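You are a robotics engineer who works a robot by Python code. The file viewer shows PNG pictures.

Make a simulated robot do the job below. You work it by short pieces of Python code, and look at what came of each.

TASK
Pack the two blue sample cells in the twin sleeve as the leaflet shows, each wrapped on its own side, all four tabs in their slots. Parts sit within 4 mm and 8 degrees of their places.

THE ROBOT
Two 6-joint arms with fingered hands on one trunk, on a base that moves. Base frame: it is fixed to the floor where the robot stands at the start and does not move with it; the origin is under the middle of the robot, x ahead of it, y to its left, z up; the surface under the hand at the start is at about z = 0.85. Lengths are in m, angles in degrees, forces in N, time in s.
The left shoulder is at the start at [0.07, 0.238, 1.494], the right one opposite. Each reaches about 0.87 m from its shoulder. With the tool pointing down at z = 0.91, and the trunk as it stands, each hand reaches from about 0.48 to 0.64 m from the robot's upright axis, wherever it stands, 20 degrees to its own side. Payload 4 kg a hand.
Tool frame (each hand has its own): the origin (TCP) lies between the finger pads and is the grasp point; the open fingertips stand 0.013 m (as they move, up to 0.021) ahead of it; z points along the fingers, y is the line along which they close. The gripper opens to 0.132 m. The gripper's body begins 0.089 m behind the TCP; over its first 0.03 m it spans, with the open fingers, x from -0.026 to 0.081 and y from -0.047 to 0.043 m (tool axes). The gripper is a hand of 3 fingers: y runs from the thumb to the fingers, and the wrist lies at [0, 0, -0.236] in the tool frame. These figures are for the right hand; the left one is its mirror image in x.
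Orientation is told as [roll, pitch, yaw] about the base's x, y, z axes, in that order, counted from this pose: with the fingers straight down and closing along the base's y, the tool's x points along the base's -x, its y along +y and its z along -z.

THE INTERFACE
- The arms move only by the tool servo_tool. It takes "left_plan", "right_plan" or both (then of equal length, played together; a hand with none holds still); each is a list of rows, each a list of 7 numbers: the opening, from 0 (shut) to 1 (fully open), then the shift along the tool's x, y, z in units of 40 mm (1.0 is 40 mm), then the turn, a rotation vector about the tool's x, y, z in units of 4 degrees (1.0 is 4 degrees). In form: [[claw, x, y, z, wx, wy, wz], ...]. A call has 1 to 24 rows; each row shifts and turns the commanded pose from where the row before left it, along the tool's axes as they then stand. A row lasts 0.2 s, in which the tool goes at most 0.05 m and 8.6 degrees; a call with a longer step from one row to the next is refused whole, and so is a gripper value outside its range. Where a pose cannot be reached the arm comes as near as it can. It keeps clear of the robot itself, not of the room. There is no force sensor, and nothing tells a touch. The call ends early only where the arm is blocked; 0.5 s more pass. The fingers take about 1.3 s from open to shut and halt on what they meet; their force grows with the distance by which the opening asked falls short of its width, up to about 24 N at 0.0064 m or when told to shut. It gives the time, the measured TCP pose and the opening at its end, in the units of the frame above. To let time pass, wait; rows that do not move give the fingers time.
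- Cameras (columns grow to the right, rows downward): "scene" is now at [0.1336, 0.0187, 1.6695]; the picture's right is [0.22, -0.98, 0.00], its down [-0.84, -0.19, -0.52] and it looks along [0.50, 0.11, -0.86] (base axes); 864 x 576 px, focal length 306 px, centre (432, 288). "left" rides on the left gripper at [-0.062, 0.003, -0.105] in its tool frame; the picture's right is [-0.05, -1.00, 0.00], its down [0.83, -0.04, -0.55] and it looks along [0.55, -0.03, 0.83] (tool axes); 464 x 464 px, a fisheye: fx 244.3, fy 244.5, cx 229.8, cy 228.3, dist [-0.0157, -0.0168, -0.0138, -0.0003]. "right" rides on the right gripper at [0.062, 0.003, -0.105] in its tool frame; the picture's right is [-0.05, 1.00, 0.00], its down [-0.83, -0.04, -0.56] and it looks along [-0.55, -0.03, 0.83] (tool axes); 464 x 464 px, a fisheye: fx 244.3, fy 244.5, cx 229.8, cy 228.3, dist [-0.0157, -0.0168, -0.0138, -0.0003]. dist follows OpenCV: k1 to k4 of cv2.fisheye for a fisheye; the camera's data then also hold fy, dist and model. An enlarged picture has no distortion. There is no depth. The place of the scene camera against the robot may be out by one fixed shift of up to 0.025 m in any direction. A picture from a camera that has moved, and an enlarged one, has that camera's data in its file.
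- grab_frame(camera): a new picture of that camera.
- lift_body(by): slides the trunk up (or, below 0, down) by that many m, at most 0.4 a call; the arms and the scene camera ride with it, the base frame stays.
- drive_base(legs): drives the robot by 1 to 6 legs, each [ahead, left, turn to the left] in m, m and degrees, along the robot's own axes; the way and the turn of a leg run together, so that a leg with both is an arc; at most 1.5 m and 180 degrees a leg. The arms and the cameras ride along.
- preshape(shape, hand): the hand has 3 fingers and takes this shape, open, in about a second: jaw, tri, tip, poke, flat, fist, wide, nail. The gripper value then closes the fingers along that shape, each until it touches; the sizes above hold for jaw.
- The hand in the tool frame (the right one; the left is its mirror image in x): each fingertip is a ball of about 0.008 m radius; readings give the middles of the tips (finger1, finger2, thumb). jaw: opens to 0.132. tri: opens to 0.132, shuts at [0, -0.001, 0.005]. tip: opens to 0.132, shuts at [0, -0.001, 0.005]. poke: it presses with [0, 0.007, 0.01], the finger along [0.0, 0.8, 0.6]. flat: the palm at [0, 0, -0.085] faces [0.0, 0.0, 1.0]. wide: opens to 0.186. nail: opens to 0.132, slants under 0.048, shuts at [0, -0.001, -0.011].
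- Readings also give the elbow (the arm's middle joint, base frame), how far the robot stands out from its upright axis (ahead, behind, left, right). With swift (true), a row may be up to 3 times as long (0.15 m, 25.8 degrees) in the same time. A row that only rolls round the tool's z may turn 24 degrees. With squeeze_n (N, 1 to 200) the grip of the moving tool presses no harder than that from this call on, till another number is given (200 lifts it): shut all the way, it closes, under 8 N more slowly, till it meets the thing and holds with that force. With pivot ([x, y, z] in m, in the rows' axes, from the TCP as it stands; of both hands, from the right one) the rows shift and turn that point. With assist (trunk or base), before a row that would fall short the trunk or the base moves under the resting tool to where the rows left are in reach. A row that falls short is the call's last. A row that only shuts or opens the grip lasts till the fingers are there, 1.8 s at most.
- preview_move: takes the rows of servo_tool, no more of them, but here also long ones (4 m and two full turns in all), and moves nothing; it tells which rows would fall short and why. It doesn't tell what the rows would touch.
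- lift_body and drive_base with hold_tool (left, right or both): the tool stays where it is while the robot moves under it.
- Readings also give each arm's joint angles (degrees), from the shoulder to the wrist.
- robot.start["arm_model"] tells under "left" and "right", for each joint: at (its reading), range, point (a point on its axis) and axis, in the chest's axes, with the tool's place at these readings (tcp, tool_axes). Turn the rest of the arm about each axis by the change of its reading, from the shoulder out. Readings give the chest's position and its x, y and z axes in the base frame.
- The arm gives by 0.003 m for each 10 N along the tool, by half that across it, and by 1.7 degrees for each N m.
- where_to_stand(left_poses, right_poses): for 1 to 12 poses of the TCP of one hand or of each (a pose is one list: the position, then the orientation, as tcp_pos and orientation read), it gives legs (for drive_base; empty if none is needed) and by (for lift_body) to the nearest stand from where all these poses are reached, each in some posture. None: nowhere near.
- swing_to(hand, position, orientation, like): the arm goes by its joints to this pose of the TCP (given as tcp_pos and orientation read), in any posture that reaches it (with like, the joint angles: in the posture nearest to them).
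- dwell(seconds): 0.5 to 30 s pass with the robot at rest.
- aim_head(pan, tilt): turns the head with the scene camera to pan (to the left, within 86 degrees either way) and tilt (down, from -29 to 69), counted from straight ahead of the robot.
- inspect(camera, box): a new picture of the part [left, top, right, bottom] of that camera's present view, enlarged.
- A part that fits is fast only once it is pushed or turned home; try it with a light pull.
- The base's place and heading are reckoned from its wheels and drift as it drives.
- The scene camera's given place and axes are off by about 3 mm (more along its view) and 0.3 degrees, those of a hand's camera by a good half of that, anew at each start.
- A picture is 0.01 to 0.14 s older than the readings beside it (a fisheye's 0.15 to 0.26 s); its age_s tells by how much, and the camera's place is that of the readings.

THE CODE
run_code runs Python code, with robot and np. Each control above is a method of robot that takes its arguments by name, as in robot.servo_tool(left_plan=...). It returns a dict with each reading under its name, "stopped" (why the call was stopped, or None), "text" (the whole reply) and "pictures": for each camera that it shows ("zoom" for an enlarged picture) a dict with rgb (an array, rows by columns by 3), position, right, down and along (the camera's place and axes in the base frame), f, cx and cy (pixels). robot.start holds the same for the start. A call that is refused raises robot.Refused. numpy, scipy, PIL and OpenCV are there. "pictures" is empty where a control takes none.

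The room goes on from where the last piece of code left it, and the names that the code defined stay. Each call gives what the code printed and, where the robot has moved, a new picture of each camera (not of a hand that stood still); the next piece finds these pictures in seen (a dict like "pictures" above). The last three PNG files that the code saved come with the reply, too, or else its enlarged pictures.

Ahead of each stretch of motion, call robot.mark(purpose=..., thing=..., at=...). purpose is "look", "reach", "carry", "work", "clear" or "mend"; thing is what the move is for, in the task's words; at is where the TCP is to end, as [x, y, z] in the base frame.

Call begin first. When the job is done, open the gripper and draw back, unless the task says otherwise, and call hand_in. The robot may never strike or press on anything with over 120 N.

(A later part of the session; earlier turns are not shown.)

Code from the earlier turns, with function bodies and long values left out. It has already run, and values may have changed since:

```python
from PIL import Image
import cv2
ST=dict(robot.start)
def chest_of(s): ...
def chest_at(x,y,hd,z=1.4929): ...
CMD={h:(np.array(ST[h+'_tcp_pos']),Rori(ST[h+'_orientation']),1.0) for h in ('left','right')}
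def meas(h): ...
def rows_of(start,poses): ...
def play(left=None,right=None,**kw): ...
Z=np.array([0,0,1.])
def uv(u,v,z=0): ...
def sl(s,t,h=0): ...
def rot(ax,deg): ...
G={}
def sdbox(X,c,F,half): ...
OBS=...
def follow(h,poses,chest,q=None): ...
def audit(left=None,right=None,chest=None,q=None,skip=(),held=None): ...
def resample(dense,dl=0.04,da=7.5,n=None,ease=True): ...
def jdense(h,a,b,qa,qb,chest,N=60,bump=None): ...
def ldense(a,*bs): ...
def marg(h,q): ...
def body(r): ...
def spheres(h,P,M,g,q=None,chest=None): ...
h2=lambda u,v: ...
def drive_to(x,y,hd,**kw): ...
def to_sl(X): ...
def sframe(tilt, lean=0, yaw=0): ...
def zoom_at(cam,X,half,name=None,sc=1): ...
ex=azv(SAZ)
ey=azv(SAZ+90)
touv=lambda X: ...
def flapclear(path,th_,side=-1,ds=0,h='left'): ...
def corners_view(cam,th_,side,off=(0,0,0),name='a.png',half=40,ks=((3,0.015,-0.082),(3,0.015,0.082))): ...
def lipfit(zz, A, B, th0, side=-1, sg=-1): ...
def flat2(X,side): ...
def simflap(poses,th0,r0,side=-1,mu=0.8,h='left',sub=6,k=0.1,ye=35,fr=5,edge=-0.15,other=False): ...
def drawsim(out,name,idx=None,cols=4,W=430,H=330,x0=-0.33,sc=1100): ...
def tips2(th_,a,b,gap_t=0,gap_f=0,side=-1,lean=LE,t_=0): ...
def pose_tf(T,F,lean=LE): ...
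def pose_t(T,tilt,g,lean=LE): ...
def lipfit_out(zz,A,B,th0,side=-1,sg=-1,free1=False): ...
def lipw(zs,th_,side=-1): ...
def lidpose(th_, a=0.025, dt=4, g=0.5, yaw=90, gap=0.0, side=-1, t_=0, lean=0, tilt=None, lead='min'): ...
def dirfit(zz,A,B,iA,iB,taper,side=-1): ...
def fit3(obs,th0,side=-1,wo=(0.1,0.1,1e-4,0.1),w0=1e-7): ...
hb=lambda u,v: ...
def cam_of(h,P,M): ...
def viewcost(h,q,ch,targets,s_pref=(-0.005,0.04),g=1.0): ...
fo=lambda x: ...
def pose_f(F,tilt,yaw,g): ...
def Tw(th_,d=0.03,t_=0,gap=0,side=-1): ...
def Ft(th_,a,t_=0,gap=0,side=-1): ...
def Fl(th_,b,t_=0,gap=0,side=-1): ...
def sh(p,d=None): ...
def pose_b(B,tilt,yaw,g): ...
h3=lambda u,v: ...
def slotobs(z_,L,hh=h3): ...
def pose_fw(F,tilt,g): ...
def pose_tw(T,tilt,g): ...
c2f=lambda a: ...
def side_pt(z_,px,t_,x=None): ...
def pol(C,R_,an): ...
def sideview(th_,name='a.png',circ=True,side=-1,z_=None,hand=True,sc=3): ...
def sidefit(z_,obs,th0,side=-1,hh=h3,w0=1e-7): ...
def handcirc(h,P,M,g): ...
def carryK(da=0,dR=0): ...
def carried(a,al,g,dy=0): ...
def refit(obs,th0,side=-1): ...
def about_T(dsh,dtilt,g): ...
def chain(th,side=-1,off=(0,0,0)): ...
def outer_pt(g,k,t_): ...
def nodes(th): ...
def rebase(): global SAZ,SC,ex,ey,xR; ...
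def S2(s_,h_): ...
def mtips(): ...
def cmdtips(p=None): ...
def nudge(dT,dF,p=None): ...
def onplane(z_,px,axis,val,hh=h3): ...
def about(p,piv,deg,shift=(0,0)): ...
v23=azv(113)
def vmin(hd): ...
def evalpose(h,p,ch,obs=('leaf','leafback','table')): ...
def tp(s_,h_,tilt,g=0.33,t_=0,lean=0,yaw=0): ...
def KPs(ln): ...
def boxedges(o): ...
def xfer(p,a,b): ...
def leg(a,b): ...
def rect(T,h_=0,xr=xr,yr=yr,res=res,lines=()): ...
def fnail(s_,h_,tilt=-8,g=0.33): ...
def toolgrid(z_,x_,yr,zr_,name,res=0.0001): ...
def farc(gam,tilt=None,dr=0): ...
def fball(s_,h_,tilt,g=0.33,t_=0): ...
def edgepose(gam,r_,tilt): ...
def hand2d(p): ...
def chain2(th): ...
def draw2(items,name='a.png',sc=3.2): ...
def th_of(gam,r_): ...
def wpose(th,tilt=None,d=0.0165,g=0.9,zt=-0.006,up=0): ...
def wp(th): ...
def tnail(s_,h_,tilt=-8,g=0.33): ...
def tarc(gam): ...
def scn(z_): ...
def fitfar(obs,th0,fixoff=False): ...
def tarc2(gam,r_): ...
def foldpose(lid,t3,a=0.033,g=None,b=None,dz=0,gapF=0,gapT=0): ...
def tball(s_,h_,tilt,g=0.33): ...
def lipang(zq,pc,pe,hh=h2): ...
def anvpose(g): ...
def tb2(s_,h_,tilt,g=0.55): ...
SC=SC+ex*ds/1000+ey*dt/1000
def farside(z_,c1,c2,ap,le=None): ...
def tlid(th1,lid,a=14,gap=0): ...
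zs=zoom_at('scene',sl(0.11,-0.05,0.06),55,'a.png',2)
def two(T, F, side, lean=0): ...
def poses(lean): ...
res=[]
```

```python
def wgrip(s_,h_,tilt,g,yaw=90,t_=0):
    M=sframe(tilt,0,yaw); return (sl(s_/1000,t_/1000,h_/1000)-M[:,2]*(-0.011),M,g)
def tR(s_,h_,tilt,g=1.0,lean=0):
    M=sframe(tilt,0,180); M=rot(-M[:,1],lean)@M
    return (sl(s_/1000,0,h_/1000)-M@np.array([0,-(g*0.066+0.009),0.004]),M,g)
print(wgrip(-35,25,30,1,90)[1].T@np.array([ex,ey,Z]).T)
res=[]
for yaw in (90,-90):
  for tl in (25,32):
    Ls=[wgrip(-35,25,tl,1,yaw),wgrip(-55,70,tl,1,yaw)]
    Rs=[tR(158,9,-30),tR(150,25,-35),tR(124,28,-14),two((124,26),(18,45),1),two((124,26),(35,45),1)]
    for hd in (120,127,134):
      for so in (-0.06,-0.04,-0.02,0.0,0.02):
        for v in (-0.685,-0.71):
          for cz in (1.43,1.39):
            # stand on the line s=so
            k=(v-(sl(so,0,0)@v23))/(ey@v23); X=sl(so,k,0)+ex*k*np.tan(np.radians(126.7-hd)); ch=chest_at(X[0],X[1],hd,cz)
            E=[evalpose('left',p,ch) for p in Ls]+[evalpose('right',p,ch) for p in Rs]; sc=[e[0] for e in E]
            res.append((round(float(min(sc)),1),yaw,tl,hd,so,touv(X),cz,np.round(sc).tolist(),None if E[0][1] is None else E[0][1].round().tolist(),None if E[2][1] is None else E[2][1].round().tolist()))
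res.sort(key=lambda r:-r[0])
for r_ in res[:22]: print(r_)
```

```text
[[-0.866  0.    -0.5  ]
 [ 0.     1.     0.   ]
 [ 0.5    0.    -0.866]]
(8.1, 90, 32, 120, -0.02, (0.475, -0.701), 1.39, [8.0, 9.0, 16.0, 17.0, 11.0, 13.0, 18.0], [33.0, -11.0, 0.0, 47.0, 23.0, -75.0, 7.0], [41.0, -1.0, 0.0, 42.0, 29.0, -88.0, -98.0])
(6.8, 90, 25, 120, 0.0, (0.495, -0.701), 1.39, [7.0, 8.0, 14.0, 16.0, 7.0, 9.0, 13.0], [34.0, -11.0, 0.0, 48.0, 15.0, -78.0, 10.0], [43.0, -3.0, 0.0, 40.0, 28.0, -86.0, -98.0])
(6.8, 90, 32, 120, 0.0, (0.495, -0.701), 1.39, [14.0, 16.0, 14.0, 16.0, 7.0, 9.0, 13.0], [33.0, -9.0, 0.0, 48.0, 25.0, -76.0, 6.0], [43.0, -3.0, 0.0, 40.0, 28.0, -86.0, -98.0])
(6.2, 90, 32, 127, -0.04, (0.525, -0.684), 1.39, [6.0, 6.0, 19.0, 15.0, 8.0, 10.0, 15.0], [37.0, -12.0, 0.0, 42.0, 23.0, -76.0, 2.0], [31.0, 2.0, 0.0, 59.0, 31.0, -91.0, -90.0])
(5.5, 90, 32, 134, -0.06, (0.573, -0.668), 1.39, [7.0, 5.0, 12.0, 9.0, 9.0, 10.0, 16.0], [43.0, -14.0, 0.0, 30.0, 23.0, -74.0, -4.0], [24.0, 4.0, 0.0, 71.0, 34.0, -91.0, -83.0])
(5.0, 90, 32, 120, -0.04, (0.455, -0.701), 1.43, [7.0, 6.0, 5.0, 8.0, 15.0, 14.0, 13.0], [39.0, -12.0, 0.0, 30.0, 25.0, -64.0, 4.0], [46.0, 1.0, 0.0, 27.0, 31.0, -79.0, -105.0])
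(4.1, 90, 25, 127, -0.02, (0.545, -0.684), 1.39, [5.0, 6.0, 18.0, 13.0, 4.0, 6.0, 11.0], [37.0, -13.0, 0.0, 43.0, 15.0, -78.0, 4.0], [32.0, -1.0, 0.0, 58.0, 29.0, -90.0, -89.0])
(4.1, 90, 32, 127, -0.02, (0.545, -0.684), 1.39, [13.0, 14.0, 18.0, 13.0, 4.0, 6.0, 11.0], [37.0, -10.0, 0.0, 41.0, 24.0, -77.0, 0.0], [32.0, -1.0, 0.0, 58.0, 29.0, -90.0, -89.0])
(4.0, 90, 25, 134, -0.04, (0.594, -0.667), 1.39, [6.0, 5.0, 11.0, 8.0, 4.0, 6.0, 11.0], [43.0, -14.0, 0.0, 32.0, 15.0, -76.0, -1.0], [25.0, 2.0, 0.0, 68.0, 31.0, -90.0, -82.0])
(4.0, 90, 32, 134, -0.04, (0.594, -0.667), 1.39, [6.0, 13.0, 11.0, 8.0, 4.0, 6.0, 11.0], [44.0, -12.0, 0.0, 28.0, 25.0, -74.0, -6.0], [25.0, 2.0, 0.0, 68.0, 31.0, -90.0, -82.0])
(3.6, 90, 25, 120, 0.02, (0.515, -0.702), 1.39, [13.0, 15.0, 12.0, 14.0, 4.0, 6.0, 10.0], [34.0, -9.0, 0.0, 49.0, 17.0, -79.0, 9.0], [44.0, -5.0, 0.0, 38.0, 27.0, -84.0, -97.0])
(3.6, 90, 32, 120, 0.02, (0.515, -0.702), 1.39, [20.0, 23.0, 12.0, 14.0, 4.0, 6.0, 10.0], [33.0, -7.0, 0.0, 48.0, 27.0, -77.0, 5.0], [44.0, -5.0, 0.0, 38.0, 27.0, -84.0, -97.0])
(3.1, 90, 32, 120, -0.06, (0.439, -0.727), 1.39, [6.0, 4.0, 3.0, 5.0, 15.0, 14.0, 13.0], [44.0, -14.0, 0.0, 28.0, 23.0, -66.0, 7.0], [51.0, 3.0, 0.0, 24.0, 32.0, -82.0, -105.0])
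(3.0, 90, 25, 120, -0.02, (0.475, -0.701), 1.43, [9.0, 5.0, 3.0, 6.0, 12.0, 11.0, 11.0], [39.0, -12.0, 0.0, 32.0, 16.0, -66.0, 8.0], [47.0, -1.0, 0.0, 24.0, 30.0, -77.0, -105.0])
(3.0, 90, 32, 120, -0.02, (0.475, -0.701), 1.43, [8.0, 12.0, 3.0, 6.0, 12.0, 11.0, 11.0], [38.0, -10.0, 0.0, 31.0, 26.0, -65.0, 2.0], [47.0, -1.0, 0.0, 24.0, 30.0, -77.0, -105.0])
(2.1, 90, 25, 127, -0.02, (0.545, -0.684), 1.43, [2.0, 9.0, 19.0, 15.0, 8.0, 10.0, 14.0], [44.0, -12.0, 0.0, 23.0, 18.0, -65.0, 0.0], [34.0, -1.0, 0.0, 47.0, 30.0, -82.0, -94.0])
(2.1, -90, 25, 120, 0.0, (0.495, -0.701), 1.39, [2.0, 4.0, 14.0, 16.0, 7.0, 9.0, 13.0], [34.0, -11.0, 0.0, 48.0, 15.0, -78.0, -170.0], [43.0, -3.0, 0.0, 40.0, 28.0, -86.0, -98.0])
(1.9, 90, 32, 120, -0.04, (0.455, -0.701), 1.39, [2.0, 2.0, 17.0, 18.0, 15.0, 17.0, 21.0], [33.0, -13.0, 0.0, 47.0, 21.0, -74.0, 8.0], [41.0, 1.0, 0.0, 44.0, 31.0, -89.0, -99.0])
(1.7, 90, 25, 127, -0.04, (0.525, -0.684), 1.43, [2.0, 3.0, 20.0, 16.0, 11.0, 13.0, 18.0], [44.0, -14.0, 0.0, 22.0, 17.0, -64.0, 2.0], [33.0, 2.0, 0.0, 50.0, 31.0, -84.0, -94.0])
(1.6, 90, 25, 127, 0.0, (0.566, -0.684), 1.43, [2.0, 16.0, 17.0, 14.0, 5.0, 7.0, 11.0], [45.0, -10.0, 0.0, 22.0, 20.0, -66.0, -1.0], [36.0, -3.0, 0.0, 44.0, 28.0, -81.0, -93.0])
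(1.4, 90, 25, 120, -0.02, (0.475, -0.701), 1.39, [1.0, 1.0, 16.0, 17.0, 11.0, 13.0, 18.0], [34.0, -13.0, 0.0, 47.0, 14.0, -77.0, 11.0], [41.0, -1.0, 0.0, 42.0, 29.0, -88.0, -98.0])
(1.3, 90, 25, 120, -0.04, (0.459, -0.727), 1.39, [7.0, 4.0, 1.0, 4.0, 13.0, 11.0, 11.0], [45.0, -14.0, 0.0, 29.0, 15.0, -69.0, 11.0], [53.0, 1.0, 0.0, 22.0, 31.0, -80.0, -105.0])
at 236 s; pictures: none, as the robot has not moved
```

```python
b0=ST['robot x, y, heading']; X=uv(0.475,-0.701); b2=[X[0],X[1],120.0]; CZ=1.39
chF=chest_at(*b2,CZ); ch0=chest_of(ST)
def arcpts(a,b,n=12):
    L=leg(a,b); out=[]
    for f in np.linspace(0,1,n):
        th=np.radians(L[2]*f); A=np.array([[np.sin(th),np.cos(th)-1],[1-np.cos(th),np.sin(th)]])/th if abs(th)>1e-6 else np.eye(2)
        d=rot(Z,a[2])[:2,:2]@(A@(np.array(L[:2])*f)); out.append([a[0]+d[0],a[1]+d[1],a[2]+L[2]*f])
    return out
def clr(h,p,ch,q,keys=('leaf','leafback','leafbase','table','glass')):
    qq=follow(h,[p],ch,q)[0]
    if qq is None: return None,None
    X_,r_=spheres(h,*p,qq,ch); return {k:round(float((sdbox(X_,*OBS[k])-r_).min()),3) for k in keys},qq
path=arcpts(b0,b2)
print([ (touv(np.array(p[:2])),round(p[2]),round(float(touv(np.array(p[:2]))[1]-vmin(p[2])),3)) for p in path])
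for t_,h_,ln,yw in [(-0.15,0.2,15,120),(-0.2,0.2,15,120),(-0.2,0.15,20,120),(-0.24,0.17,10,120),(-0.15,0.25,25,120),(-0.2,0.22,30,120)]:
    M=sframe(-10,0,yw); M=rot(ex,ln)@M; pF=(sl(0.13,t_,h_),M,1.0)
    e=evalpose('right',pF,chest_at(*b2,1.43))
    if e[1] is None: print(t_,h_,'unreach'); continue
    mins={}
    for b in path:
        ch=chest_at(*b,1.43); c,_=clr('right',xfer(pF,chest_at(*b2,1.43),ch),ch,e[1])
        for k in c: mins[k]=min(mins.get(k,9),c[k])
    print(t_,h_,ln,round(e[0],1),e[1].round(),mins, xfer(pF,chest_at(*b2,1.43),ch0)[0], (M[:,2]@ey).round(2))
```

```text
[((0.589, -0.729), 57, -0.028), ((0.581, -0.721), 62, -0.019), ((0.572, -0.715), 68, -0.015), ((0.562, -0.709), 74, -0.011), ((0.552, -0.704), 80, -0.009), ((0.542, -0.7), 85, -0.011), ((0.531, -0.698), 91, -0.018), ((0.52, -0.696), 97, -0.027), ((0.508, -0.696), 103, -0.037), ((0.497, -0.696), 108, -0.047), ((0.486, -0.698), 114, -0.055), ((0.475, -0.701), 120, -0.047)]
-0.15 0.2 15 2.6 [   5.   -7.    0.  121.    5. -112.  -36.] {'leaf': 0.017, 'leafback': 0.013, 'leafbase': 0.162, 'table': 0.168, 'glass': 0.433} [ 1.2185 -0.1528  1.0519] 0.25
-0.2 0.2 15 1.3 [  -3.   -7.    0.  130.    5. -114.  -37.] {'leaf': 0.049, 'leafback': 0.042, 'leafbase': 0.168, 'table': 0.168, 'glass': 0.482} [ 1.1962 -0.1975  1.052 ] 0.25
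-0.2 0.15 20 10.0 [-12.  -6.   0. 127.   7. -97. -38.] {'leaf': 0.036, 'leafback': 0.039, 'leafbase': 0.116, 'table': 0.113, 'glass': 0.483} [ 1.1962 -0.1976  1.002 ] 0.34
-0.24 0.17 10 1.7 [  -9.   -7.    0.  131.    5. -113.  -37.] {'leaf': 0.063, 'leafback': 0.068, 'leafbase': 0.158, 'table': 0.143, 'glass': 0.519} [ 1.1783 -0.2334  1.022 ] 0.17
-0.15 0.25 25 2.8 [   3.   -8.    0.  131.    5. -111.  -37.] {'leaf': 0.039, 'leafback': 0.073, 'leafbase': 0.202, 'table': 0.208, 'glass': 0.437} [ 1.2185 -0.1527  1.1019] 0.42
-0.2 0.22 30 4.3 [-14.  -7.   0. 140.   8. -98. -39.] {'leaf': 0.07, 'leafback': 0.068, 'leafbase': 0.172, 'table': 0.174, 'glass': 0.488} [ 1.1962 -0.1975  1.072 ] 0.49
at 236 s; pictures: none, as the robot has not moved
```

```python
X=uv(0.525,-0.722); b1=[X[0],X[1],101.0]
c1=chest_at(*b1,1.43); c2=chest_at(*b2,1.43)
for tl,yw,s_ in [(15,140,-0.06),(20,150,-0.05),(25,160,-0.04)]:
    pF=(sl(s_,-0.02,0.175),sframe(tl,0,yw),1.0); pH=xfer(pF,c2,c1)
    print('hover',to_sl(pH[0]).round(),'wrist',to_sl(pH[0]-pH[1][:,2]*0.236).round(),'final',evalpose('left',pF,c2)[:2])
    q=np.array(ST['left_joint angles']); out=[]
    for b in arcpts(b0,b1,6):
        ch=chest_at(*b,1.43); c,q=clr('left',pH,ch,q); out.append((round(float(marg('left',q))),q.round().tolist(),c['leaf']))
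    print(out)
print([ (touv(np.array(p[:2])),round(p[2]),round(float(touv(np.array(p[:2]))[1]-vmin(p[2])),3)) for p in arcpts(b0,b1,6)+arcpts(b1,b2,4)])
```

```text
hover [166. -92. 175.] wrist [108. -73. 403.] final (np.float64(-20.040956930953996), array([  30.382 ,  -19.2898,    0.    ,   76.8163,   -2.1695, -104.5166,
         65.5155]))
Traceback (most recent call last):
  File "code236", line 8, in <module>
    ch=chest_at(*b,1.43); c,q=clr('left',pH,ch,q); out.append((round(float(marg('left',q))),q.round().tolist(),c['leaf']))
                                                                           ~~~~^^^^^^^^^^
  File "code24", line 4, in marg
    rg=G[h]['rg']; m=np.minimum(q-rg[:,0],rg[:,1]-q); m[2]=999; m[3]=min((q[3]-rg[3,0]-18)*0.7,m[3]); m[1]=(q[1]-q1min(q[0]))*3; return m.min()
                                ~^~~~~~~~
TypeError: unsupported operand type(s) for -: 'NoneType' and 'float'
at 236 s; pictures: none, as the robot has not moved
```

```python
res=[]
for hd1,u1 in [(85,0.55),(90,0.54),(95,0.535),(100,0.53)]:
  X=uv(u1,-0.724); b1=[X[0],X[1],float(hd1)]; c1=chest_at(*b1,1.43); P1=arcpts(b0,b1,4)
  for tl in (10,20):
    for s_ in (-0.08,-0.12):
      for t_ in (-0.02,-0.06):
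       for ln in (0,15):
        pF=(sl(s_,t_,0.175),rot(ex,ln)@sframe(tl,0,160),1.0); pH=xfer(pF,c2,c1)
        e=evalpose('left',pF,c2); q=np.array(ST['left_joint angles']); ms=[e[0]]; cl=[]
        for b in P1:
            c,q=clr('left',pH,chest_at(*b,1.43),q)
            if q is None: ms.append(-99); break
            ms.append(marg('left',q)); cl.append(c['leaf'])
        res.append((round(float(min(ms)),1),hd1,tl,s_,t_,ln,to_sl(pH[0]).round().tolist(),np.round(ms).tolist(),min(cl) if cl else None))
res.sort(key=lambda r:-r[0])
for r_ in res[:20]: print(r_)
```

```text
(6.7, 85, 20, -0.12, -0.02, 0, [277.0, -144.0, 175.0], [8.0, 32.0, 15.0, 7.0, 8.0], 0.007)
(-4.6, 85, 20, -0.12, -0.06, 0, [254.0, -177.0, 175.0], [-5.0, 24.0, 16.0, 4.0, -5.0], 0.024)
(-6.8, 85, 20, -0.08, -0.02, 0, [309.0, -167.0, 175.0], [-7.0, 31.0, 11.0, 7.0, -7.0], 0.009)
(-6.8, 90, 20, -0.08, -0.02, 0, [259.0, -138.0, 175.0], [-7.0, 29.0, 16.0, 7.0, -7.0], 0.0)
(-6.9, 85, 10, -0.12, -0.02, 0, [277.0, -144.0, 175.0], [-7.0, 22.0, 4.0, 1.0, -7.0], 0.002)
(-9.7, 85, 20, -0.12, -0.02, 15, [277.0, -144.0, 175.0], [-10.0, 21.0, 27.0, 18.0, -10.0], 0.006)
(-20.3, 85, 10, -0.08, -0.02, 0, [309.0, -167.0, 175.0], [-20.0, 13.0, 2.0, 3.0, -20.0], 0.005)
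(-20.3, 90, 10, -0.08, -0.02, 0, [259.0, -138.0, 175.0], [-20.0, 29.0, 4.0, 2.0, -20.0], -0.005)
(-22.5, 85, 20, -0.08, -0.06, 0, [286.0, -200.0, 175.0], [-22.0, 24.0, 10.0, 4.0, -22.0], -0.006)
(-22.8, 85, 10, -0.12, -0.06, 0, [254.0, -177.0, 175.0], [-23.0, 23.0, 2.0, -1.0, -23.0], 0.008)
(-29.4, 85, 20, -0.08, -0.02, 15, [309.0, -167.0, 175.0], [-29.0, 22.0, 22.0, 17.0, -29.0], 0.005)
(-31.2, 85, 10, -0.12, -0.02, 15, [277.0, -144.0, 175.0], [-31.0, 20.0, 15.0, 13.0, -31.0], -0.001)
(-38.6, 85, 10, -0.08, -0.06, 0, [286.0, -200.0, 175.0], [-39.0, 13.0, -0.0, -2.0, -39.0], -0.004)
(-38.6, 90, 10, -0.08, -0.06, 0, [239.0, -172.0, 175.0], [-39.0, 21.0, 2.0, -1.0, -39.0], 0.026)
(-42.8, 85, 20, -0.08, -0.06, 15, [286.0, -200.0, 175.0], [-43.0, 15.0, 21.0, 6.0, -43.0], 0.021)
(-45.4, 85, 10, -0.12, -0.06, 15, [254.0, -177.0, 175.0], [-45.0, 13.0, 14.0, 4.0, -45.0], 0.028)
(-48.3, 85, 10, -0.08, -0.02, 15, [309.0, -167.0, 175.0], [-48.0, 22.0, 13.0, -8.0, -48.0], 0.005)
(-48.3, 90, 10, -0.08, -0.02, 15, [259.0, -138.0, 175.0], [-48.0, 18.0, 14.0, 2.0, -48.0], -0.008)
(-65.9, 85, 10, -0.08, -0.06, 15, [286.0, -200.0, 175.0], [-66.0, 15.0, 11.0, -23.0, -66.0], 0.023)
(-65.9, 90, 10, -0.08, -0.06, 15, [239.0, -172.0, 175.0], [-66.0, 12.0, 13.0, -13.0, -66.0], 0.026)
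at 236 s; pictures: none, as the robot has not moved
```

```python
res=[]
for hd1,u1 in [(80,0.555),(85,0.55),(90,0.54),(95,0.535)]:
  X=uv(u1,-0.724); b1=[X[0],X[1],float(hd1)]; c1=chest_at(*b1,1.43); P1=arcpts(b0,b1,4)
  for tl in (-10,0,10):
    for s_ in (0.12,0.15):
      for t_ in (0,-0.04):
        pH=(sl(s_,t_,0.155),sframe(tl,0,150),1.0); pF=xfer(pH,c1,c2)
        q=np.array(ST['left_joint angles']); ms=[]; cl=[]
        for b in P1:
            c,q=clr('left',pH,chest_at(*b,1.43),q)
            if q is None: ms.append(-99); break
            ms.append(marg('left',q)); cl.append(c['leaf'])
        res.append((round(float(min(ms)),1),hd1,tl,s_,t_,to_sl(pF[0]).round().tolist(),np.round(ms).tolist(),min(cl) if cl else None,None if q is None else q.round().tolist()))
res.sort(key=lambda r:-r[0])
for r_ in res[:20]: print(r_)
```

```text
(1.9, 90, -10, 0.15, 0, [-243.0, 45.0, 155.0], [26.0, 2.0, 2.0, 10.0], 0.149, [44.0, -5.0, 0.0, 54.0, -11.0, -105.0, 98.0])
(1.2, 95, -10, 0.15, 0, [-183.0, 57.0, 155.0], [26.0, 1.0, 4.0, 15.0], 0.149, [51.0, -10.0, 0.0, 41.0, -14.0, -99.0, 99.0])
(0.8, 85, -10, 0.15, 0, [-306.0, 26.0, 155.0], [26.0, 4.0, 1.0, 6.0], 0.149, [39.0, 2.0, 0.0, 64.0, -6.0, -109.0, 98.0])
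(0.6, 80, -10, 0.15, 0, [-363.0, 2.0, 155.0], [26.0, 5.0, 1.0, 3.0], 0.149, [33.0, 10.0, 0.0, 72.0, 1.0, -112.0, 101.0])
(-1.9, 95, -10, 0.15, -0.04, [-166.0, 21.0, 155.0], [29.0, -2.0, -0.0, 6.0], 0.124, [42.0, -14.0, 0.0, 56.0, -18.0, -105.0, 98.0])
(-2.0, 90, -10, 0.15, -0.04, [-223.0, 10.0, 155.0], [29.0, -1.0, -2.0, 5.0], 0.124, [37.0, -8.0, 0.0, 66.0, -15.0, -110.0, 98.0])
(-2.9, 80, -10, 0.15, -0.04, [-338.0, -29.0, 155.0], [29.0, 3.0, -3.0, -1.0], 0.124, [28.0, 7.0, 0.0, 81.0, -1.0, -116.0, 103.0])
(-2.9, 85, -10, 0.15, -0.04, [-284.0, -7.0, 155.0], [29.0, 1.0, -3.0, 1.0], 0.124, [32.0, -1.0, 0.0, 75.0, -9.0, -114.0, 99.0])
(-99.0, 80, -10, 0.12, 0, [-386.0, -17.0, 155.0], [-99], None, None)
(-99.0, 80, -10, 0.12, -0.04, [-361.0, -48.0, 155.0], [-99], None, None)
(-99.0, 80, 0, 0.12, 0, [-386.0, -17.0, 155.0], [-99], None, None)
(-99.0, 80, 0, 0.12, -0.04, [-361.0, -48.0, 155.0], [-99], None, None)
(-99.0, 80, 0, 0.15, 0, [-363.0, 2.0, 155.0], [-99], None, None)
(-99.0, 80, 0, 0.15, -0.04, [-338.0, -29.0, 155.0], [-99], None, None)
(-99.0, 80, 10, 0.12, 0, [-386.0, -17.0, 155.0], [-99], None, None)
(-99.0, 80, 10, 0.12, -0.04, [-361.0, -48.0, 155.0], [-99], None, None)
(-99.0, 80, 10, 0.15, 0, [-363.0, 2.0, 155.0], [-99], None, None)
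(-99.0, 80, 10, 0.15, -0.04, [-338.0, -29.0, 155.0], [-99], None, None)
(-99.0, 85, -10, 0.12, 0, [-331.0, 8.0, 155.0], [-99], None, None)
(-99.0, 85, -10, 0.12, -0.04, [-308.0, -24.0, 155.0], [-99], None, None)
at 236 s; pictures: none, as the robot has not moved
```

```python
res=[]
for hd1,u1 in [(85,0.55),(90,0.54),(95,0.535)]:
  X=uv(u1,-0.724); b1=[X[0],X[1],float(hd1)]; c1=chest_at(*b1,1.43); P1=arcpts(b0,b1,4)
  for tl in (-10,0,10):
    for s_ in (0.14,0.17):
      for ln in (15,28):
        pH=(sl(s_,0.01,0.155),rot(ex,ln)@sframe(tl,0,160),1.0); pF=xfer(pH,c1,c2)
        q=np.array(ST['left_joint angles']); ms=[]; cl=[]
        for b in P1:
            c,q=clr('left',pH,chest_at(*b,1.43),q)
            if q is None: ms.append(-99); break
            ms.append(marg('left',q)); cl.append(c['leaf'])
        res.append((round(float(min(ms)),1),hd1,tl,s_,ln,to_sl(pF[0]).round().tolist(),np.round(ms).tolist(),min(cl) if cl else None,None if q is None else q.round().tolist()))
res.sort(key=lambda r:-r[0])
for r_ in res[:14]: print(r_)
```

```text
(7.9, 85, -10, 0.17, 28, [-296.0, 45.0, 155.0], [16.0, 12.0, 17.0, 8.0], 0.083, [26.0, -9.0, 0.0, 79.0, -34.0, -91.0, 112.0])
(7.6, 90, -10, 0.14, 15, [-257.0, 49.0, 155.0], [11.0, 8.0, 9.0, 16.0], 0.135, [34.0, -8.0, 0.0, 70.0, -24.0, -98.0, 108.0])
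(7.4, 85, -10, 0.17, 15, [-296.0, 45.0, 155.0], [20.0, 7.0, 8.0, 15.0], 0.116, [33.0, -4.0, 0.0, 71.0, -21.0, -100.0, 110.0])
(7.2, 85, -10, 0.14, 15, [-320.0, 28.0, 155.0], [11.0, 9.0, 7.0, 13.0], 0.135, [29.0, -1.0, 0.0, 78.0, -19.0, -102.0, 109.0])
(6.8, 90, -10, 0.17, 15, [-231.0, 64.0, 155.0], [20.0, 7.0, 10.0, 13.0], 0.116, [38.0, -10.0, 0.0, 62.0, -26.0, -96.0, 110.0])
(5.5, 85, -10, 0.14, 28, [-320.0, 28.0, 155.0], [6.0, 13.0, 15.0, 13.0], 0.106, [22.0, -6.0, 0.0, 86.0, -32.0, -93.0, 110.0])
(2.2, 95, -10, 0.14, 15, [-196.0, 62.0, 155.0], [11.0, 7.0, 11.0, 2.0], 0.135, [38.0, -14.0, 0.0, 61.0, -28.0, -94.0, 108.0])
(1.4, 95, -10, 0.17, 15, [-169.0, 75.0, 155.0], [20.0, 7.0, 12.0, 1.0], 0.116, [43.0, -16.0, 0.0, 52.0, -29.0, -91.0, 112.0])
(-1.9, 85, 0, 0.17, 28, [-296.0, 45.0, 155.0], [-2.0, 22.0, 22.0, 14.0], 0.116, [20.0, -5.0, 0.0, 88.0, -23.0, -87.0, 109.0])
(-5.0, 90, 0, 0.17, 28, [-231.0, 64.0, 155.0], [-2.0, 21.0, 24.0, -5.0], 0.116, [24.0, -13.0, 0.0, 81.0, -29.0, -84.0, 107.0])
(-5.6, 90, -10, 0.14, 28, [-257.0, 49.0, 155.0], [6.0, 13.0, 18.0, -6.0], 0.106, [26.0, -13.0, 0.0, 78.0, -38.0, -89.0, 109.0])
(-8.4, 90, -10, 0.17, 28, [-231.0, 64.0, 155.0], [16.0, 13.0, 19.0, -8.0], 0.083, [30.0, -15.0, 0.0, 71.0, -39.0, -87.0, 112.0])
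(-19.9, 95, -10, 0.14, 28, [-196.0, 62.0, 155.0], [6.0, 13.0, 20.0, -20.0], 0.106, [29.0, -19.0, 0.0, 70.0, -42.0, -85.0, 109.0])
(-20.2, 95, 0, 0.17, 28, [-169.0, 75.0, 155.0], [-2.0, 21.0, 25.0, -20.0], 0.116, [28.0, -19.0, 0.0, 74.0, -33.0, -80.0, 107.0])
at 236 s; pictures: none, as the robot has not moved
```

```python
X=uv(0.54,-0.724); b1=[X[0],X[1],90.0]; c1=chest_at(*b1,1.43)
pH=(sl(0.155,0.01,0.165),rot(ex,15)@sframe(-10,0,160),0.6)
L=[tb2(s_,h_,-17,0.6) for s_,h_ in [(128,78),(146,89),(168,100),(188,112),(196,132)]]
L+=resample(ldense(L[-1],pH),dl=0.035,da=7)
pRT=(sl(0.13,-0.21,0.2),rot(ex,26)@sframe(-10,0,125),1.0); qRT=evalpose('right',pRT,c2)[1]; print(qRT.round())
pR0=xfer(pRT,c2,ch0)
Rr=resample(jdense('right',CMD['right'],pR0,np.array(ST['right_joint angles']),qRT,ch0),dl=0.04,da=8.0)
print(len(L),len(Rr),CMD['right'][2]); audit(left=L,right=Rr)
mins={}
for b in arcpts(b0,b1,8)+arcpts(b1,b2,8):
    ch=chest_at(*b,1.43); c,_=clr('right',xfer(pRT,c2,ch),ch,qRT)
    for k in c: mins[k]=min(mins.get(k,9),c[k])
print(mins)
# left arm against the riding right arm
q=np.array(ST['left_joint angles'])
for b in arcpts(b0,b1,5):
    ch=chest_at(*b,1.43); c,q=clr('left',pH,ch,q); A=spheres('left',*pH,q,ch); B=spheres('right',*xfer(pRT,c2,ch),qRT,ch)
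    print(round(float(marg('left',q))),round(float((np.linalg.norm(A[0][:,None]-B[0][None],axis=2)-A[1][:,None]-B[1][None]).min()),3),end='; ')
```

```text
[-14.  -6.   0. 138.   8. -99. -44.]
10 15 1.0
left 15 rows; unreachable 0 margin 10.9 maxstep 6.0 end q [-16.  70.   0. 104.  50. -88. 157.]
  clear {'table': 0.072, 'glass': 0.258, 'leaf': 0.128, 'leafback': 0.181, 'leafbase': 0.2, 'cellN': 0.084, 'cellF': 0.046}
right 15 rows; unreachable 0 margin 6.4 maxstep 8.0 end q [-14.  -6.   0. 138.   8. -99. -44.]
  clear {'table': 0.136, 'glass': 0.777, 'leaf': 0.205, 'leafback': 0.246, 'leafbase': 0.191, 'cellN': 0.685, 'cellF': 0.605}
  arm-arm 0.343 at row 14
{'leaf': 0.078, 'leafback': 0.074, 'leafbase': 0.159, 'table': 0.158, 'glass': 0.5}
15 0.343; 7 0.343; 5 0.343; 10 0.318; 14 0.252;
at 236 s; pictures: none, as the robot has not moved
```

```python
L=[tb2(s_,h_,-17,0.6) for s_,h_ in [(123,74),(133,81),(146,89),(160,96),(174,103),(187,112),(195,128)]]
L+=resample(ldense(L[-1],pH),n=len(Rr)-len(L))
pv=robot.preview_move(left_plan=rows_of(CMD['left'],L),right_plan=rows_of(CMD['right'],Rr)); print(pv['text'][:600])
```

```text
every row is in reach
left fingertips at the last pose, as now bent (base frame): [[0.505, 0.16, 1.026], [0.511, 0.137, 1.022], [0.597, 0.18, 1.001]]
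right fingertips at the last pose, as now bent (base frame): [[1.167, -0.141, 1.078], [1.19, -0.137, 1.081], [1.207, -0.269, 1.014]]
at 236 s; pictures: scene
```

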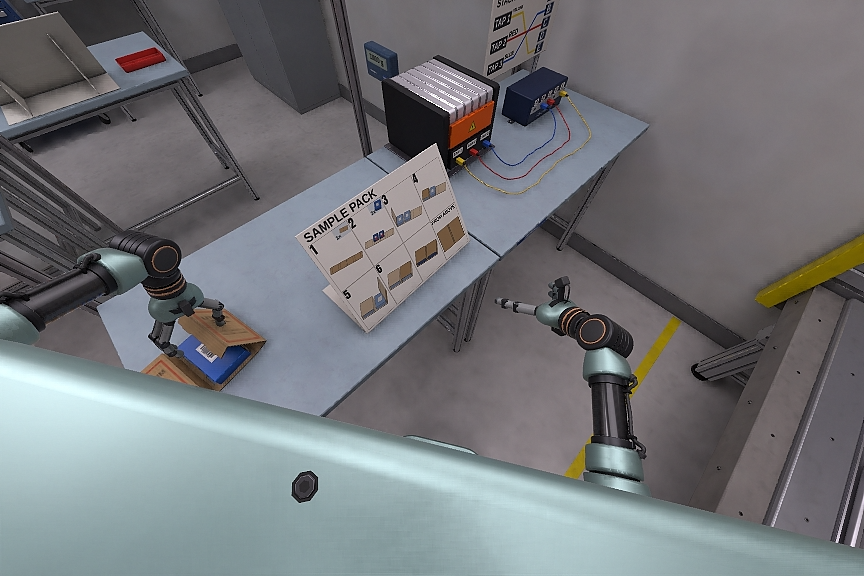

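```python
robot.mark(purpose='clear',thing='far flap',at=pH[0].tolist())
play(left=L,right=Rr)
zs=zoom_at('scene',sl(0.11,-0.05,0.06),55,'a.png',2)
print(ST['stands out'],ST['chest position'])
```

```text
left at [0.5527 0.164  1.016 ] err mm [ 0.7  1.5 -1.4] deg [-0.  -0.2 -0.1] grip 0.0791 t 240.0
right at [ 1.1921 -0.2067  1.0517] err mm [ 0.4 -0.2 -0.3] deg [ 0.  -0.  -0.1] grip 0.1316 t 240.0
[0.465, 0.251, 0.618, 0.296] [0.8304, -0.4393, 1.43]
at 240 s; pictures: scene, right, left, a.png
```

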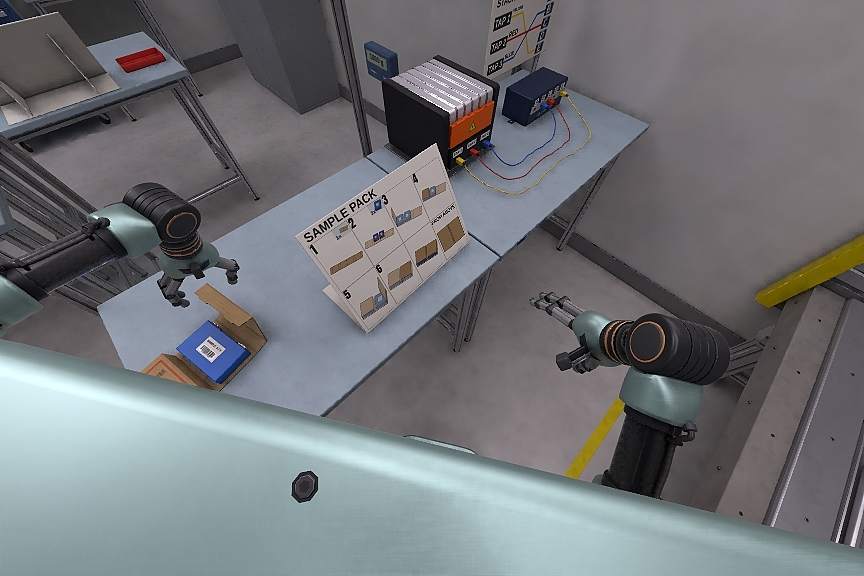

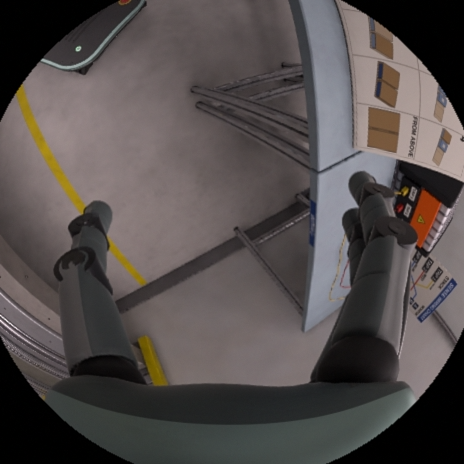

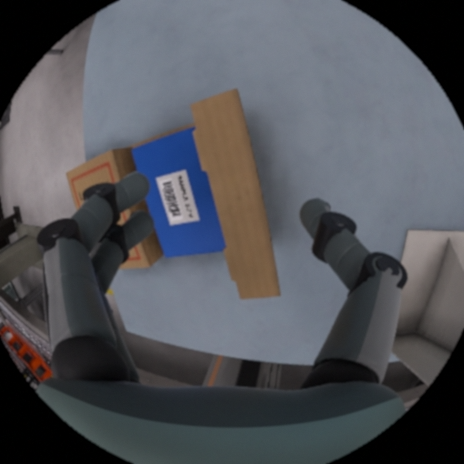

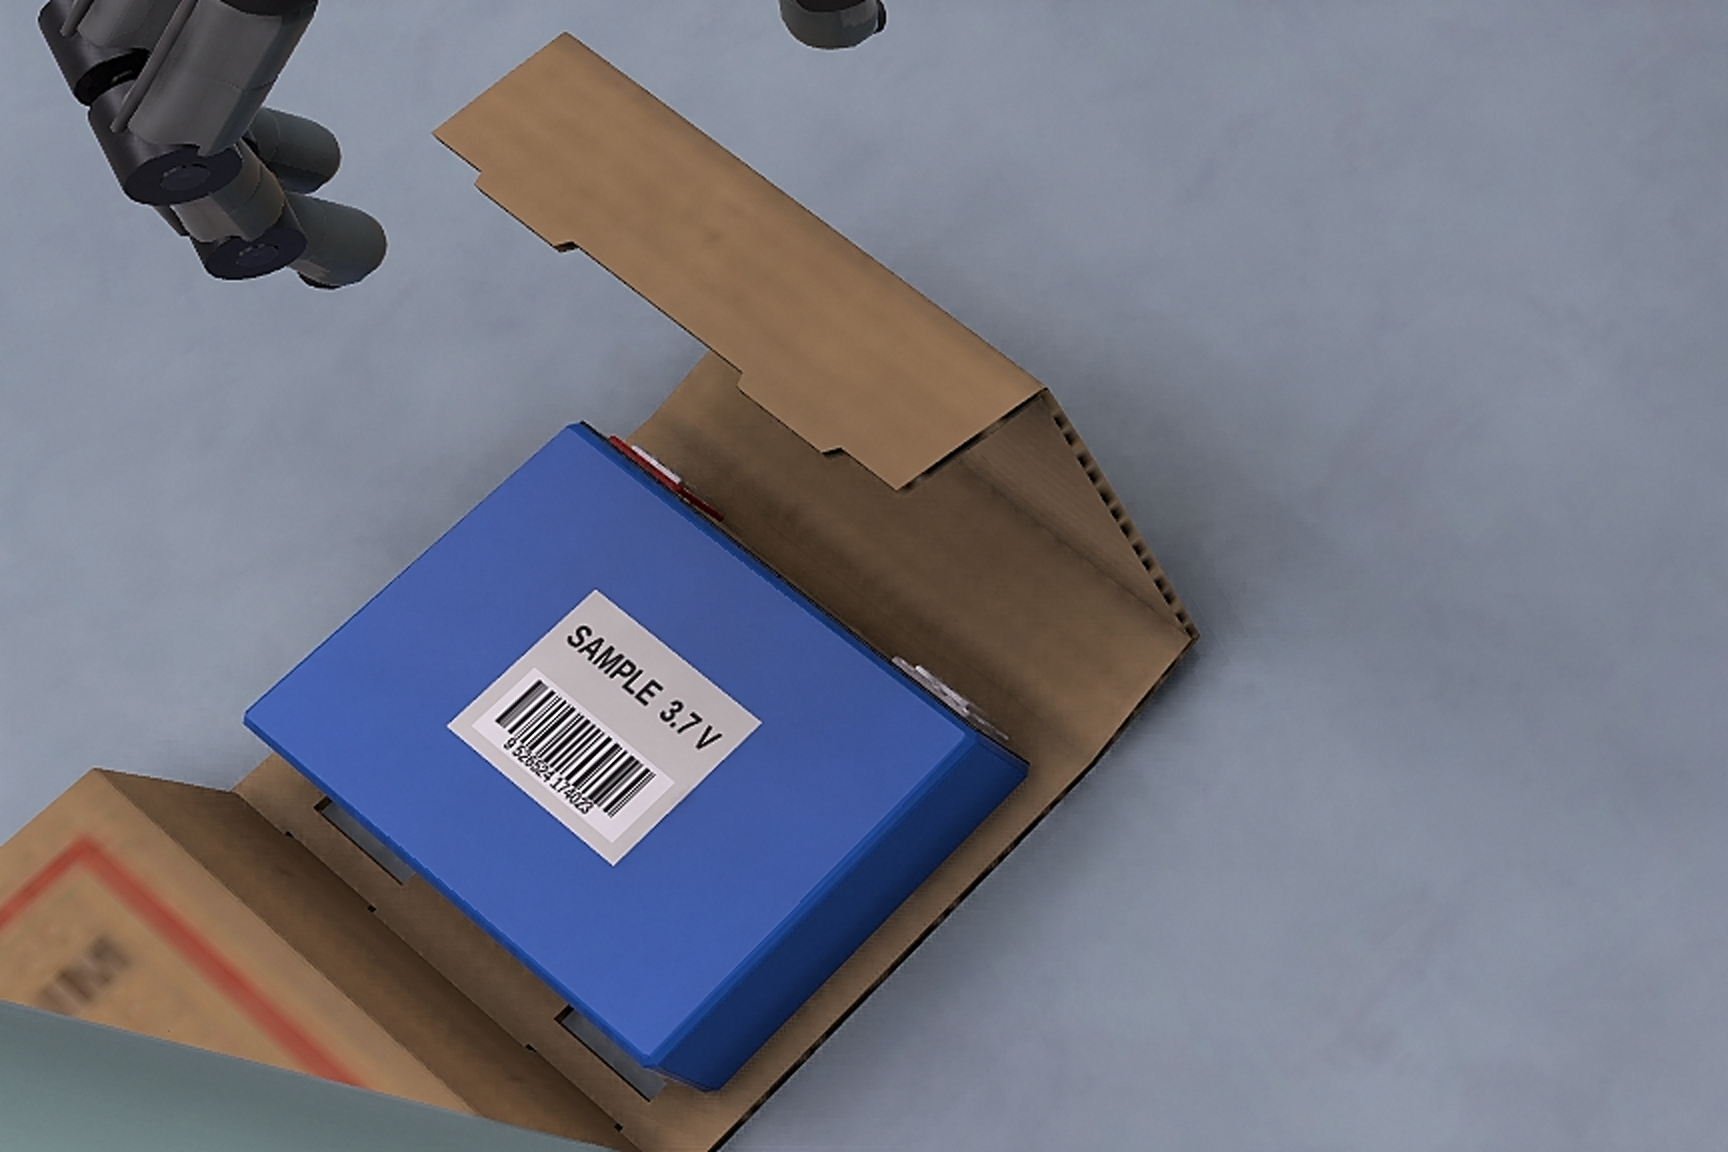

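```python
farside(zs,(1094,762),(1192,638),(1045,393),(902,490))
robot.mark(purpose='reach',thing='twin sleeve, to hold it with one hand and fold with the other',at=pH[0].tolist())
drive_to(*b1,hold_tool='left')
print(ST['left_joint angles'],to_sl(meas('left')[0]).round())
```

```text
pts [[111.4, -1.1], [145.6, 5.6], [165.2, 107.8], [133.1, 113.9]] abs [ 11.1  79.1 169.2] rel [11.1 68.1 90.1] len [ 34.9 104.1  32.7]
[0.7782, -0.4581, 90.4] [0.7834, -0.4532, 1.4307] [0.5492, 0.1626, 1.0173] [0.9547, -0.0582, 1.0515]
[36.6, -9.4, 0.0, 67.5, -25.3, -99.1, 108.1] [153.  12. 165.]
at 245 s; pictures: scene, right, left
```

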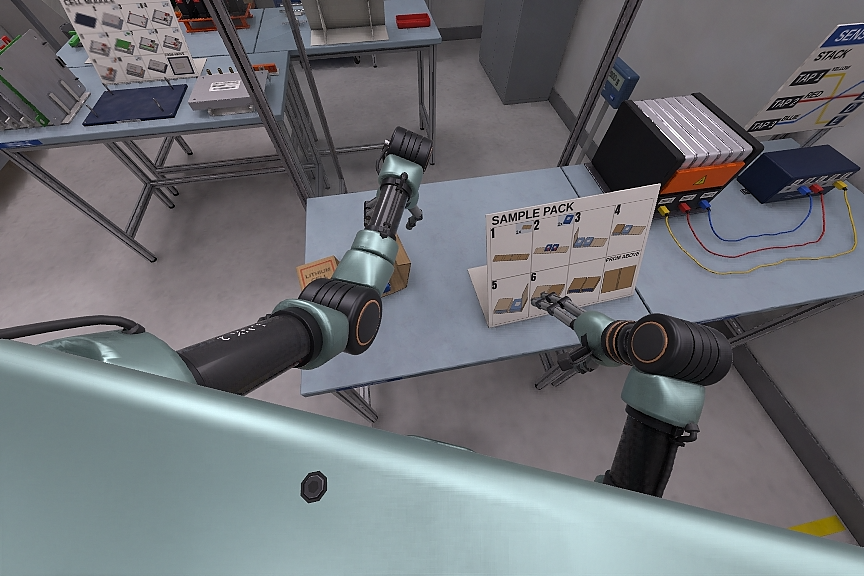

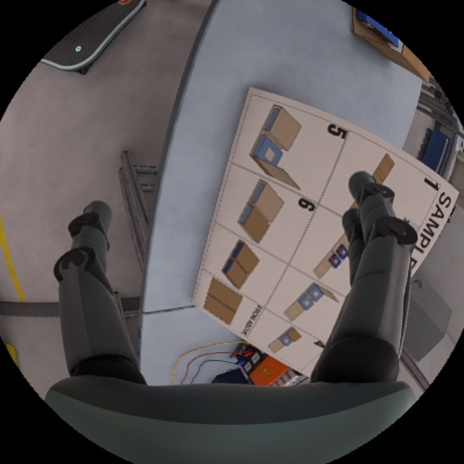

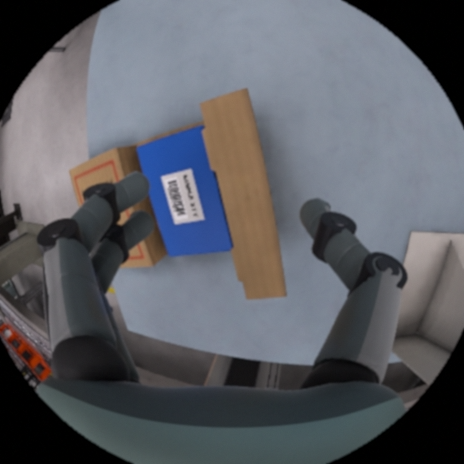

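```python
for nm,box in (('a.png',[225,90,325,190]),('b.png',[205,160,305,260]),('c.png',[185,225,285,325])):
    z=robot.inspect(camera='right',box=box)['pictures']['zoom']
    Image.fromarray(cv2.resize(np.rot90(z['rgb'],1).copy(),None,fx=2,fy=2,interpolation=cv2.INTER_CUBIC)).save(nm)
```

```text
at 245 s; pictures: a.png, b.png, c.png
```

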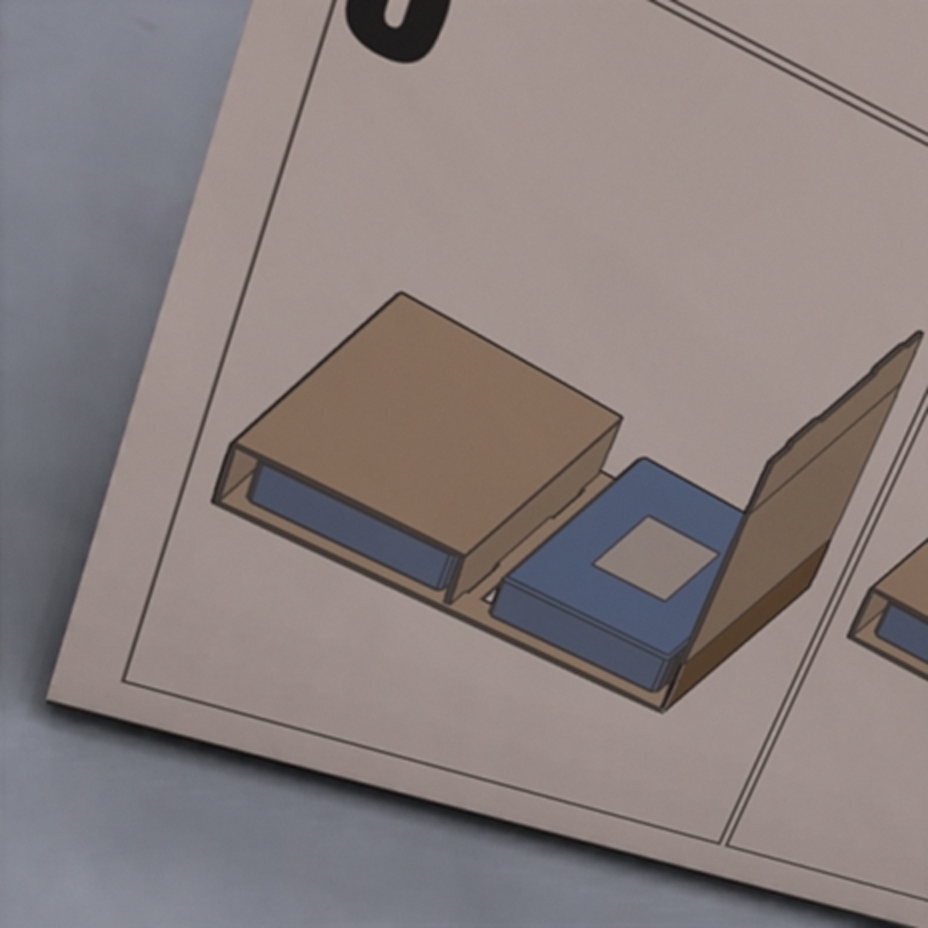

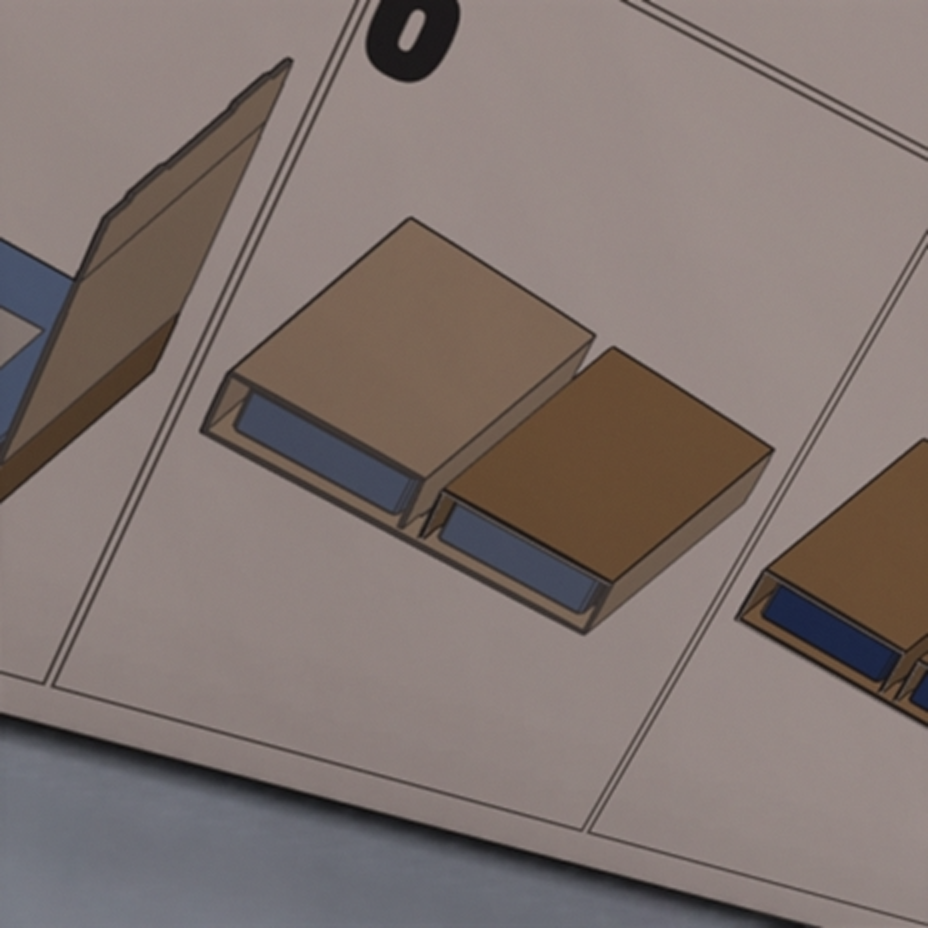

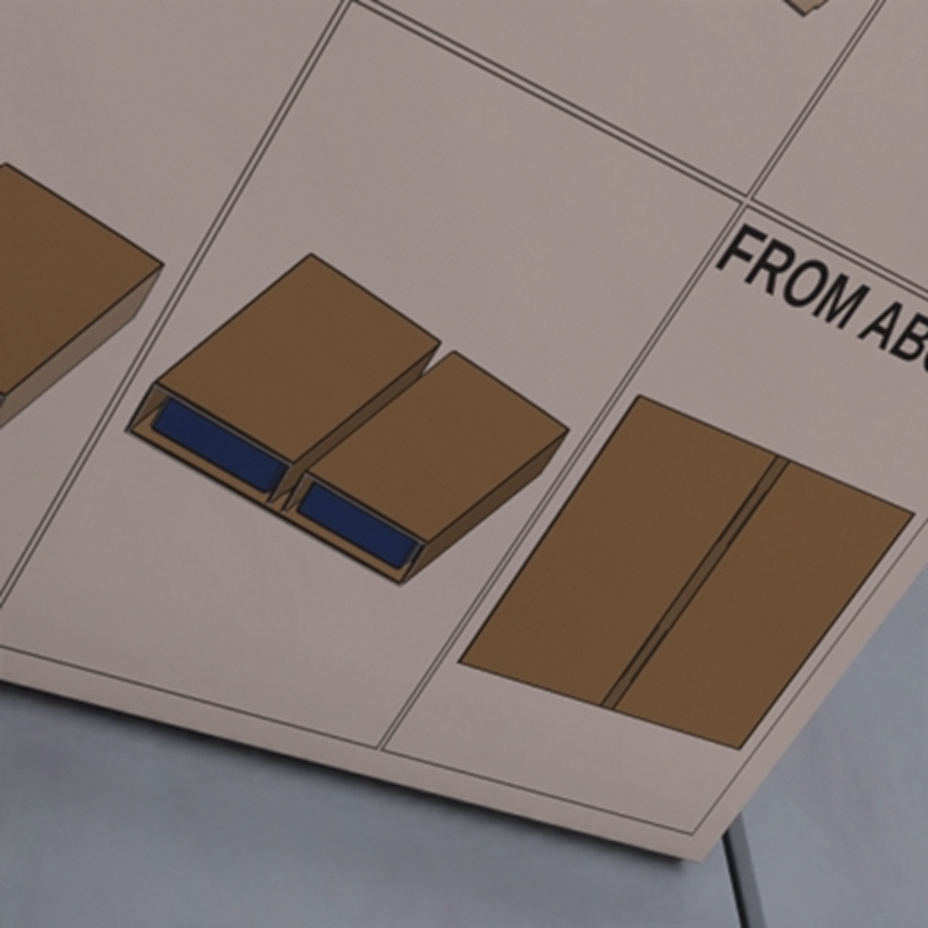

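```python
drive_to(*b2)
body(robot.lift_body(by=-0.04))
print(to_sl(meas('left')[0]).round(),to_sl(meas('right')[0]).round(),ST['head pan, tilt'])
zs=zoom_at('scene',sl(0.02,0,0.02),70,'a.png',2)
```

```text
[0.7171, -0.4589, 119.2] [0.7171, -0.4519, 1.4296] [0.2149, -0.0261, 1.0184] [0.678, -0.026, 1.0522]
[0.7169, -0.459, 119.2] [0.7159, -0.4541, 1.3916] [0.2138, -0.0284, 0.9782] [0.6743, -0.0271, 1.0107]
[-230.   59.  126.] [ 140. -215.  158.] [12.6, 58.7]
at 248 s; pictures: scene, right, left, a.png
```

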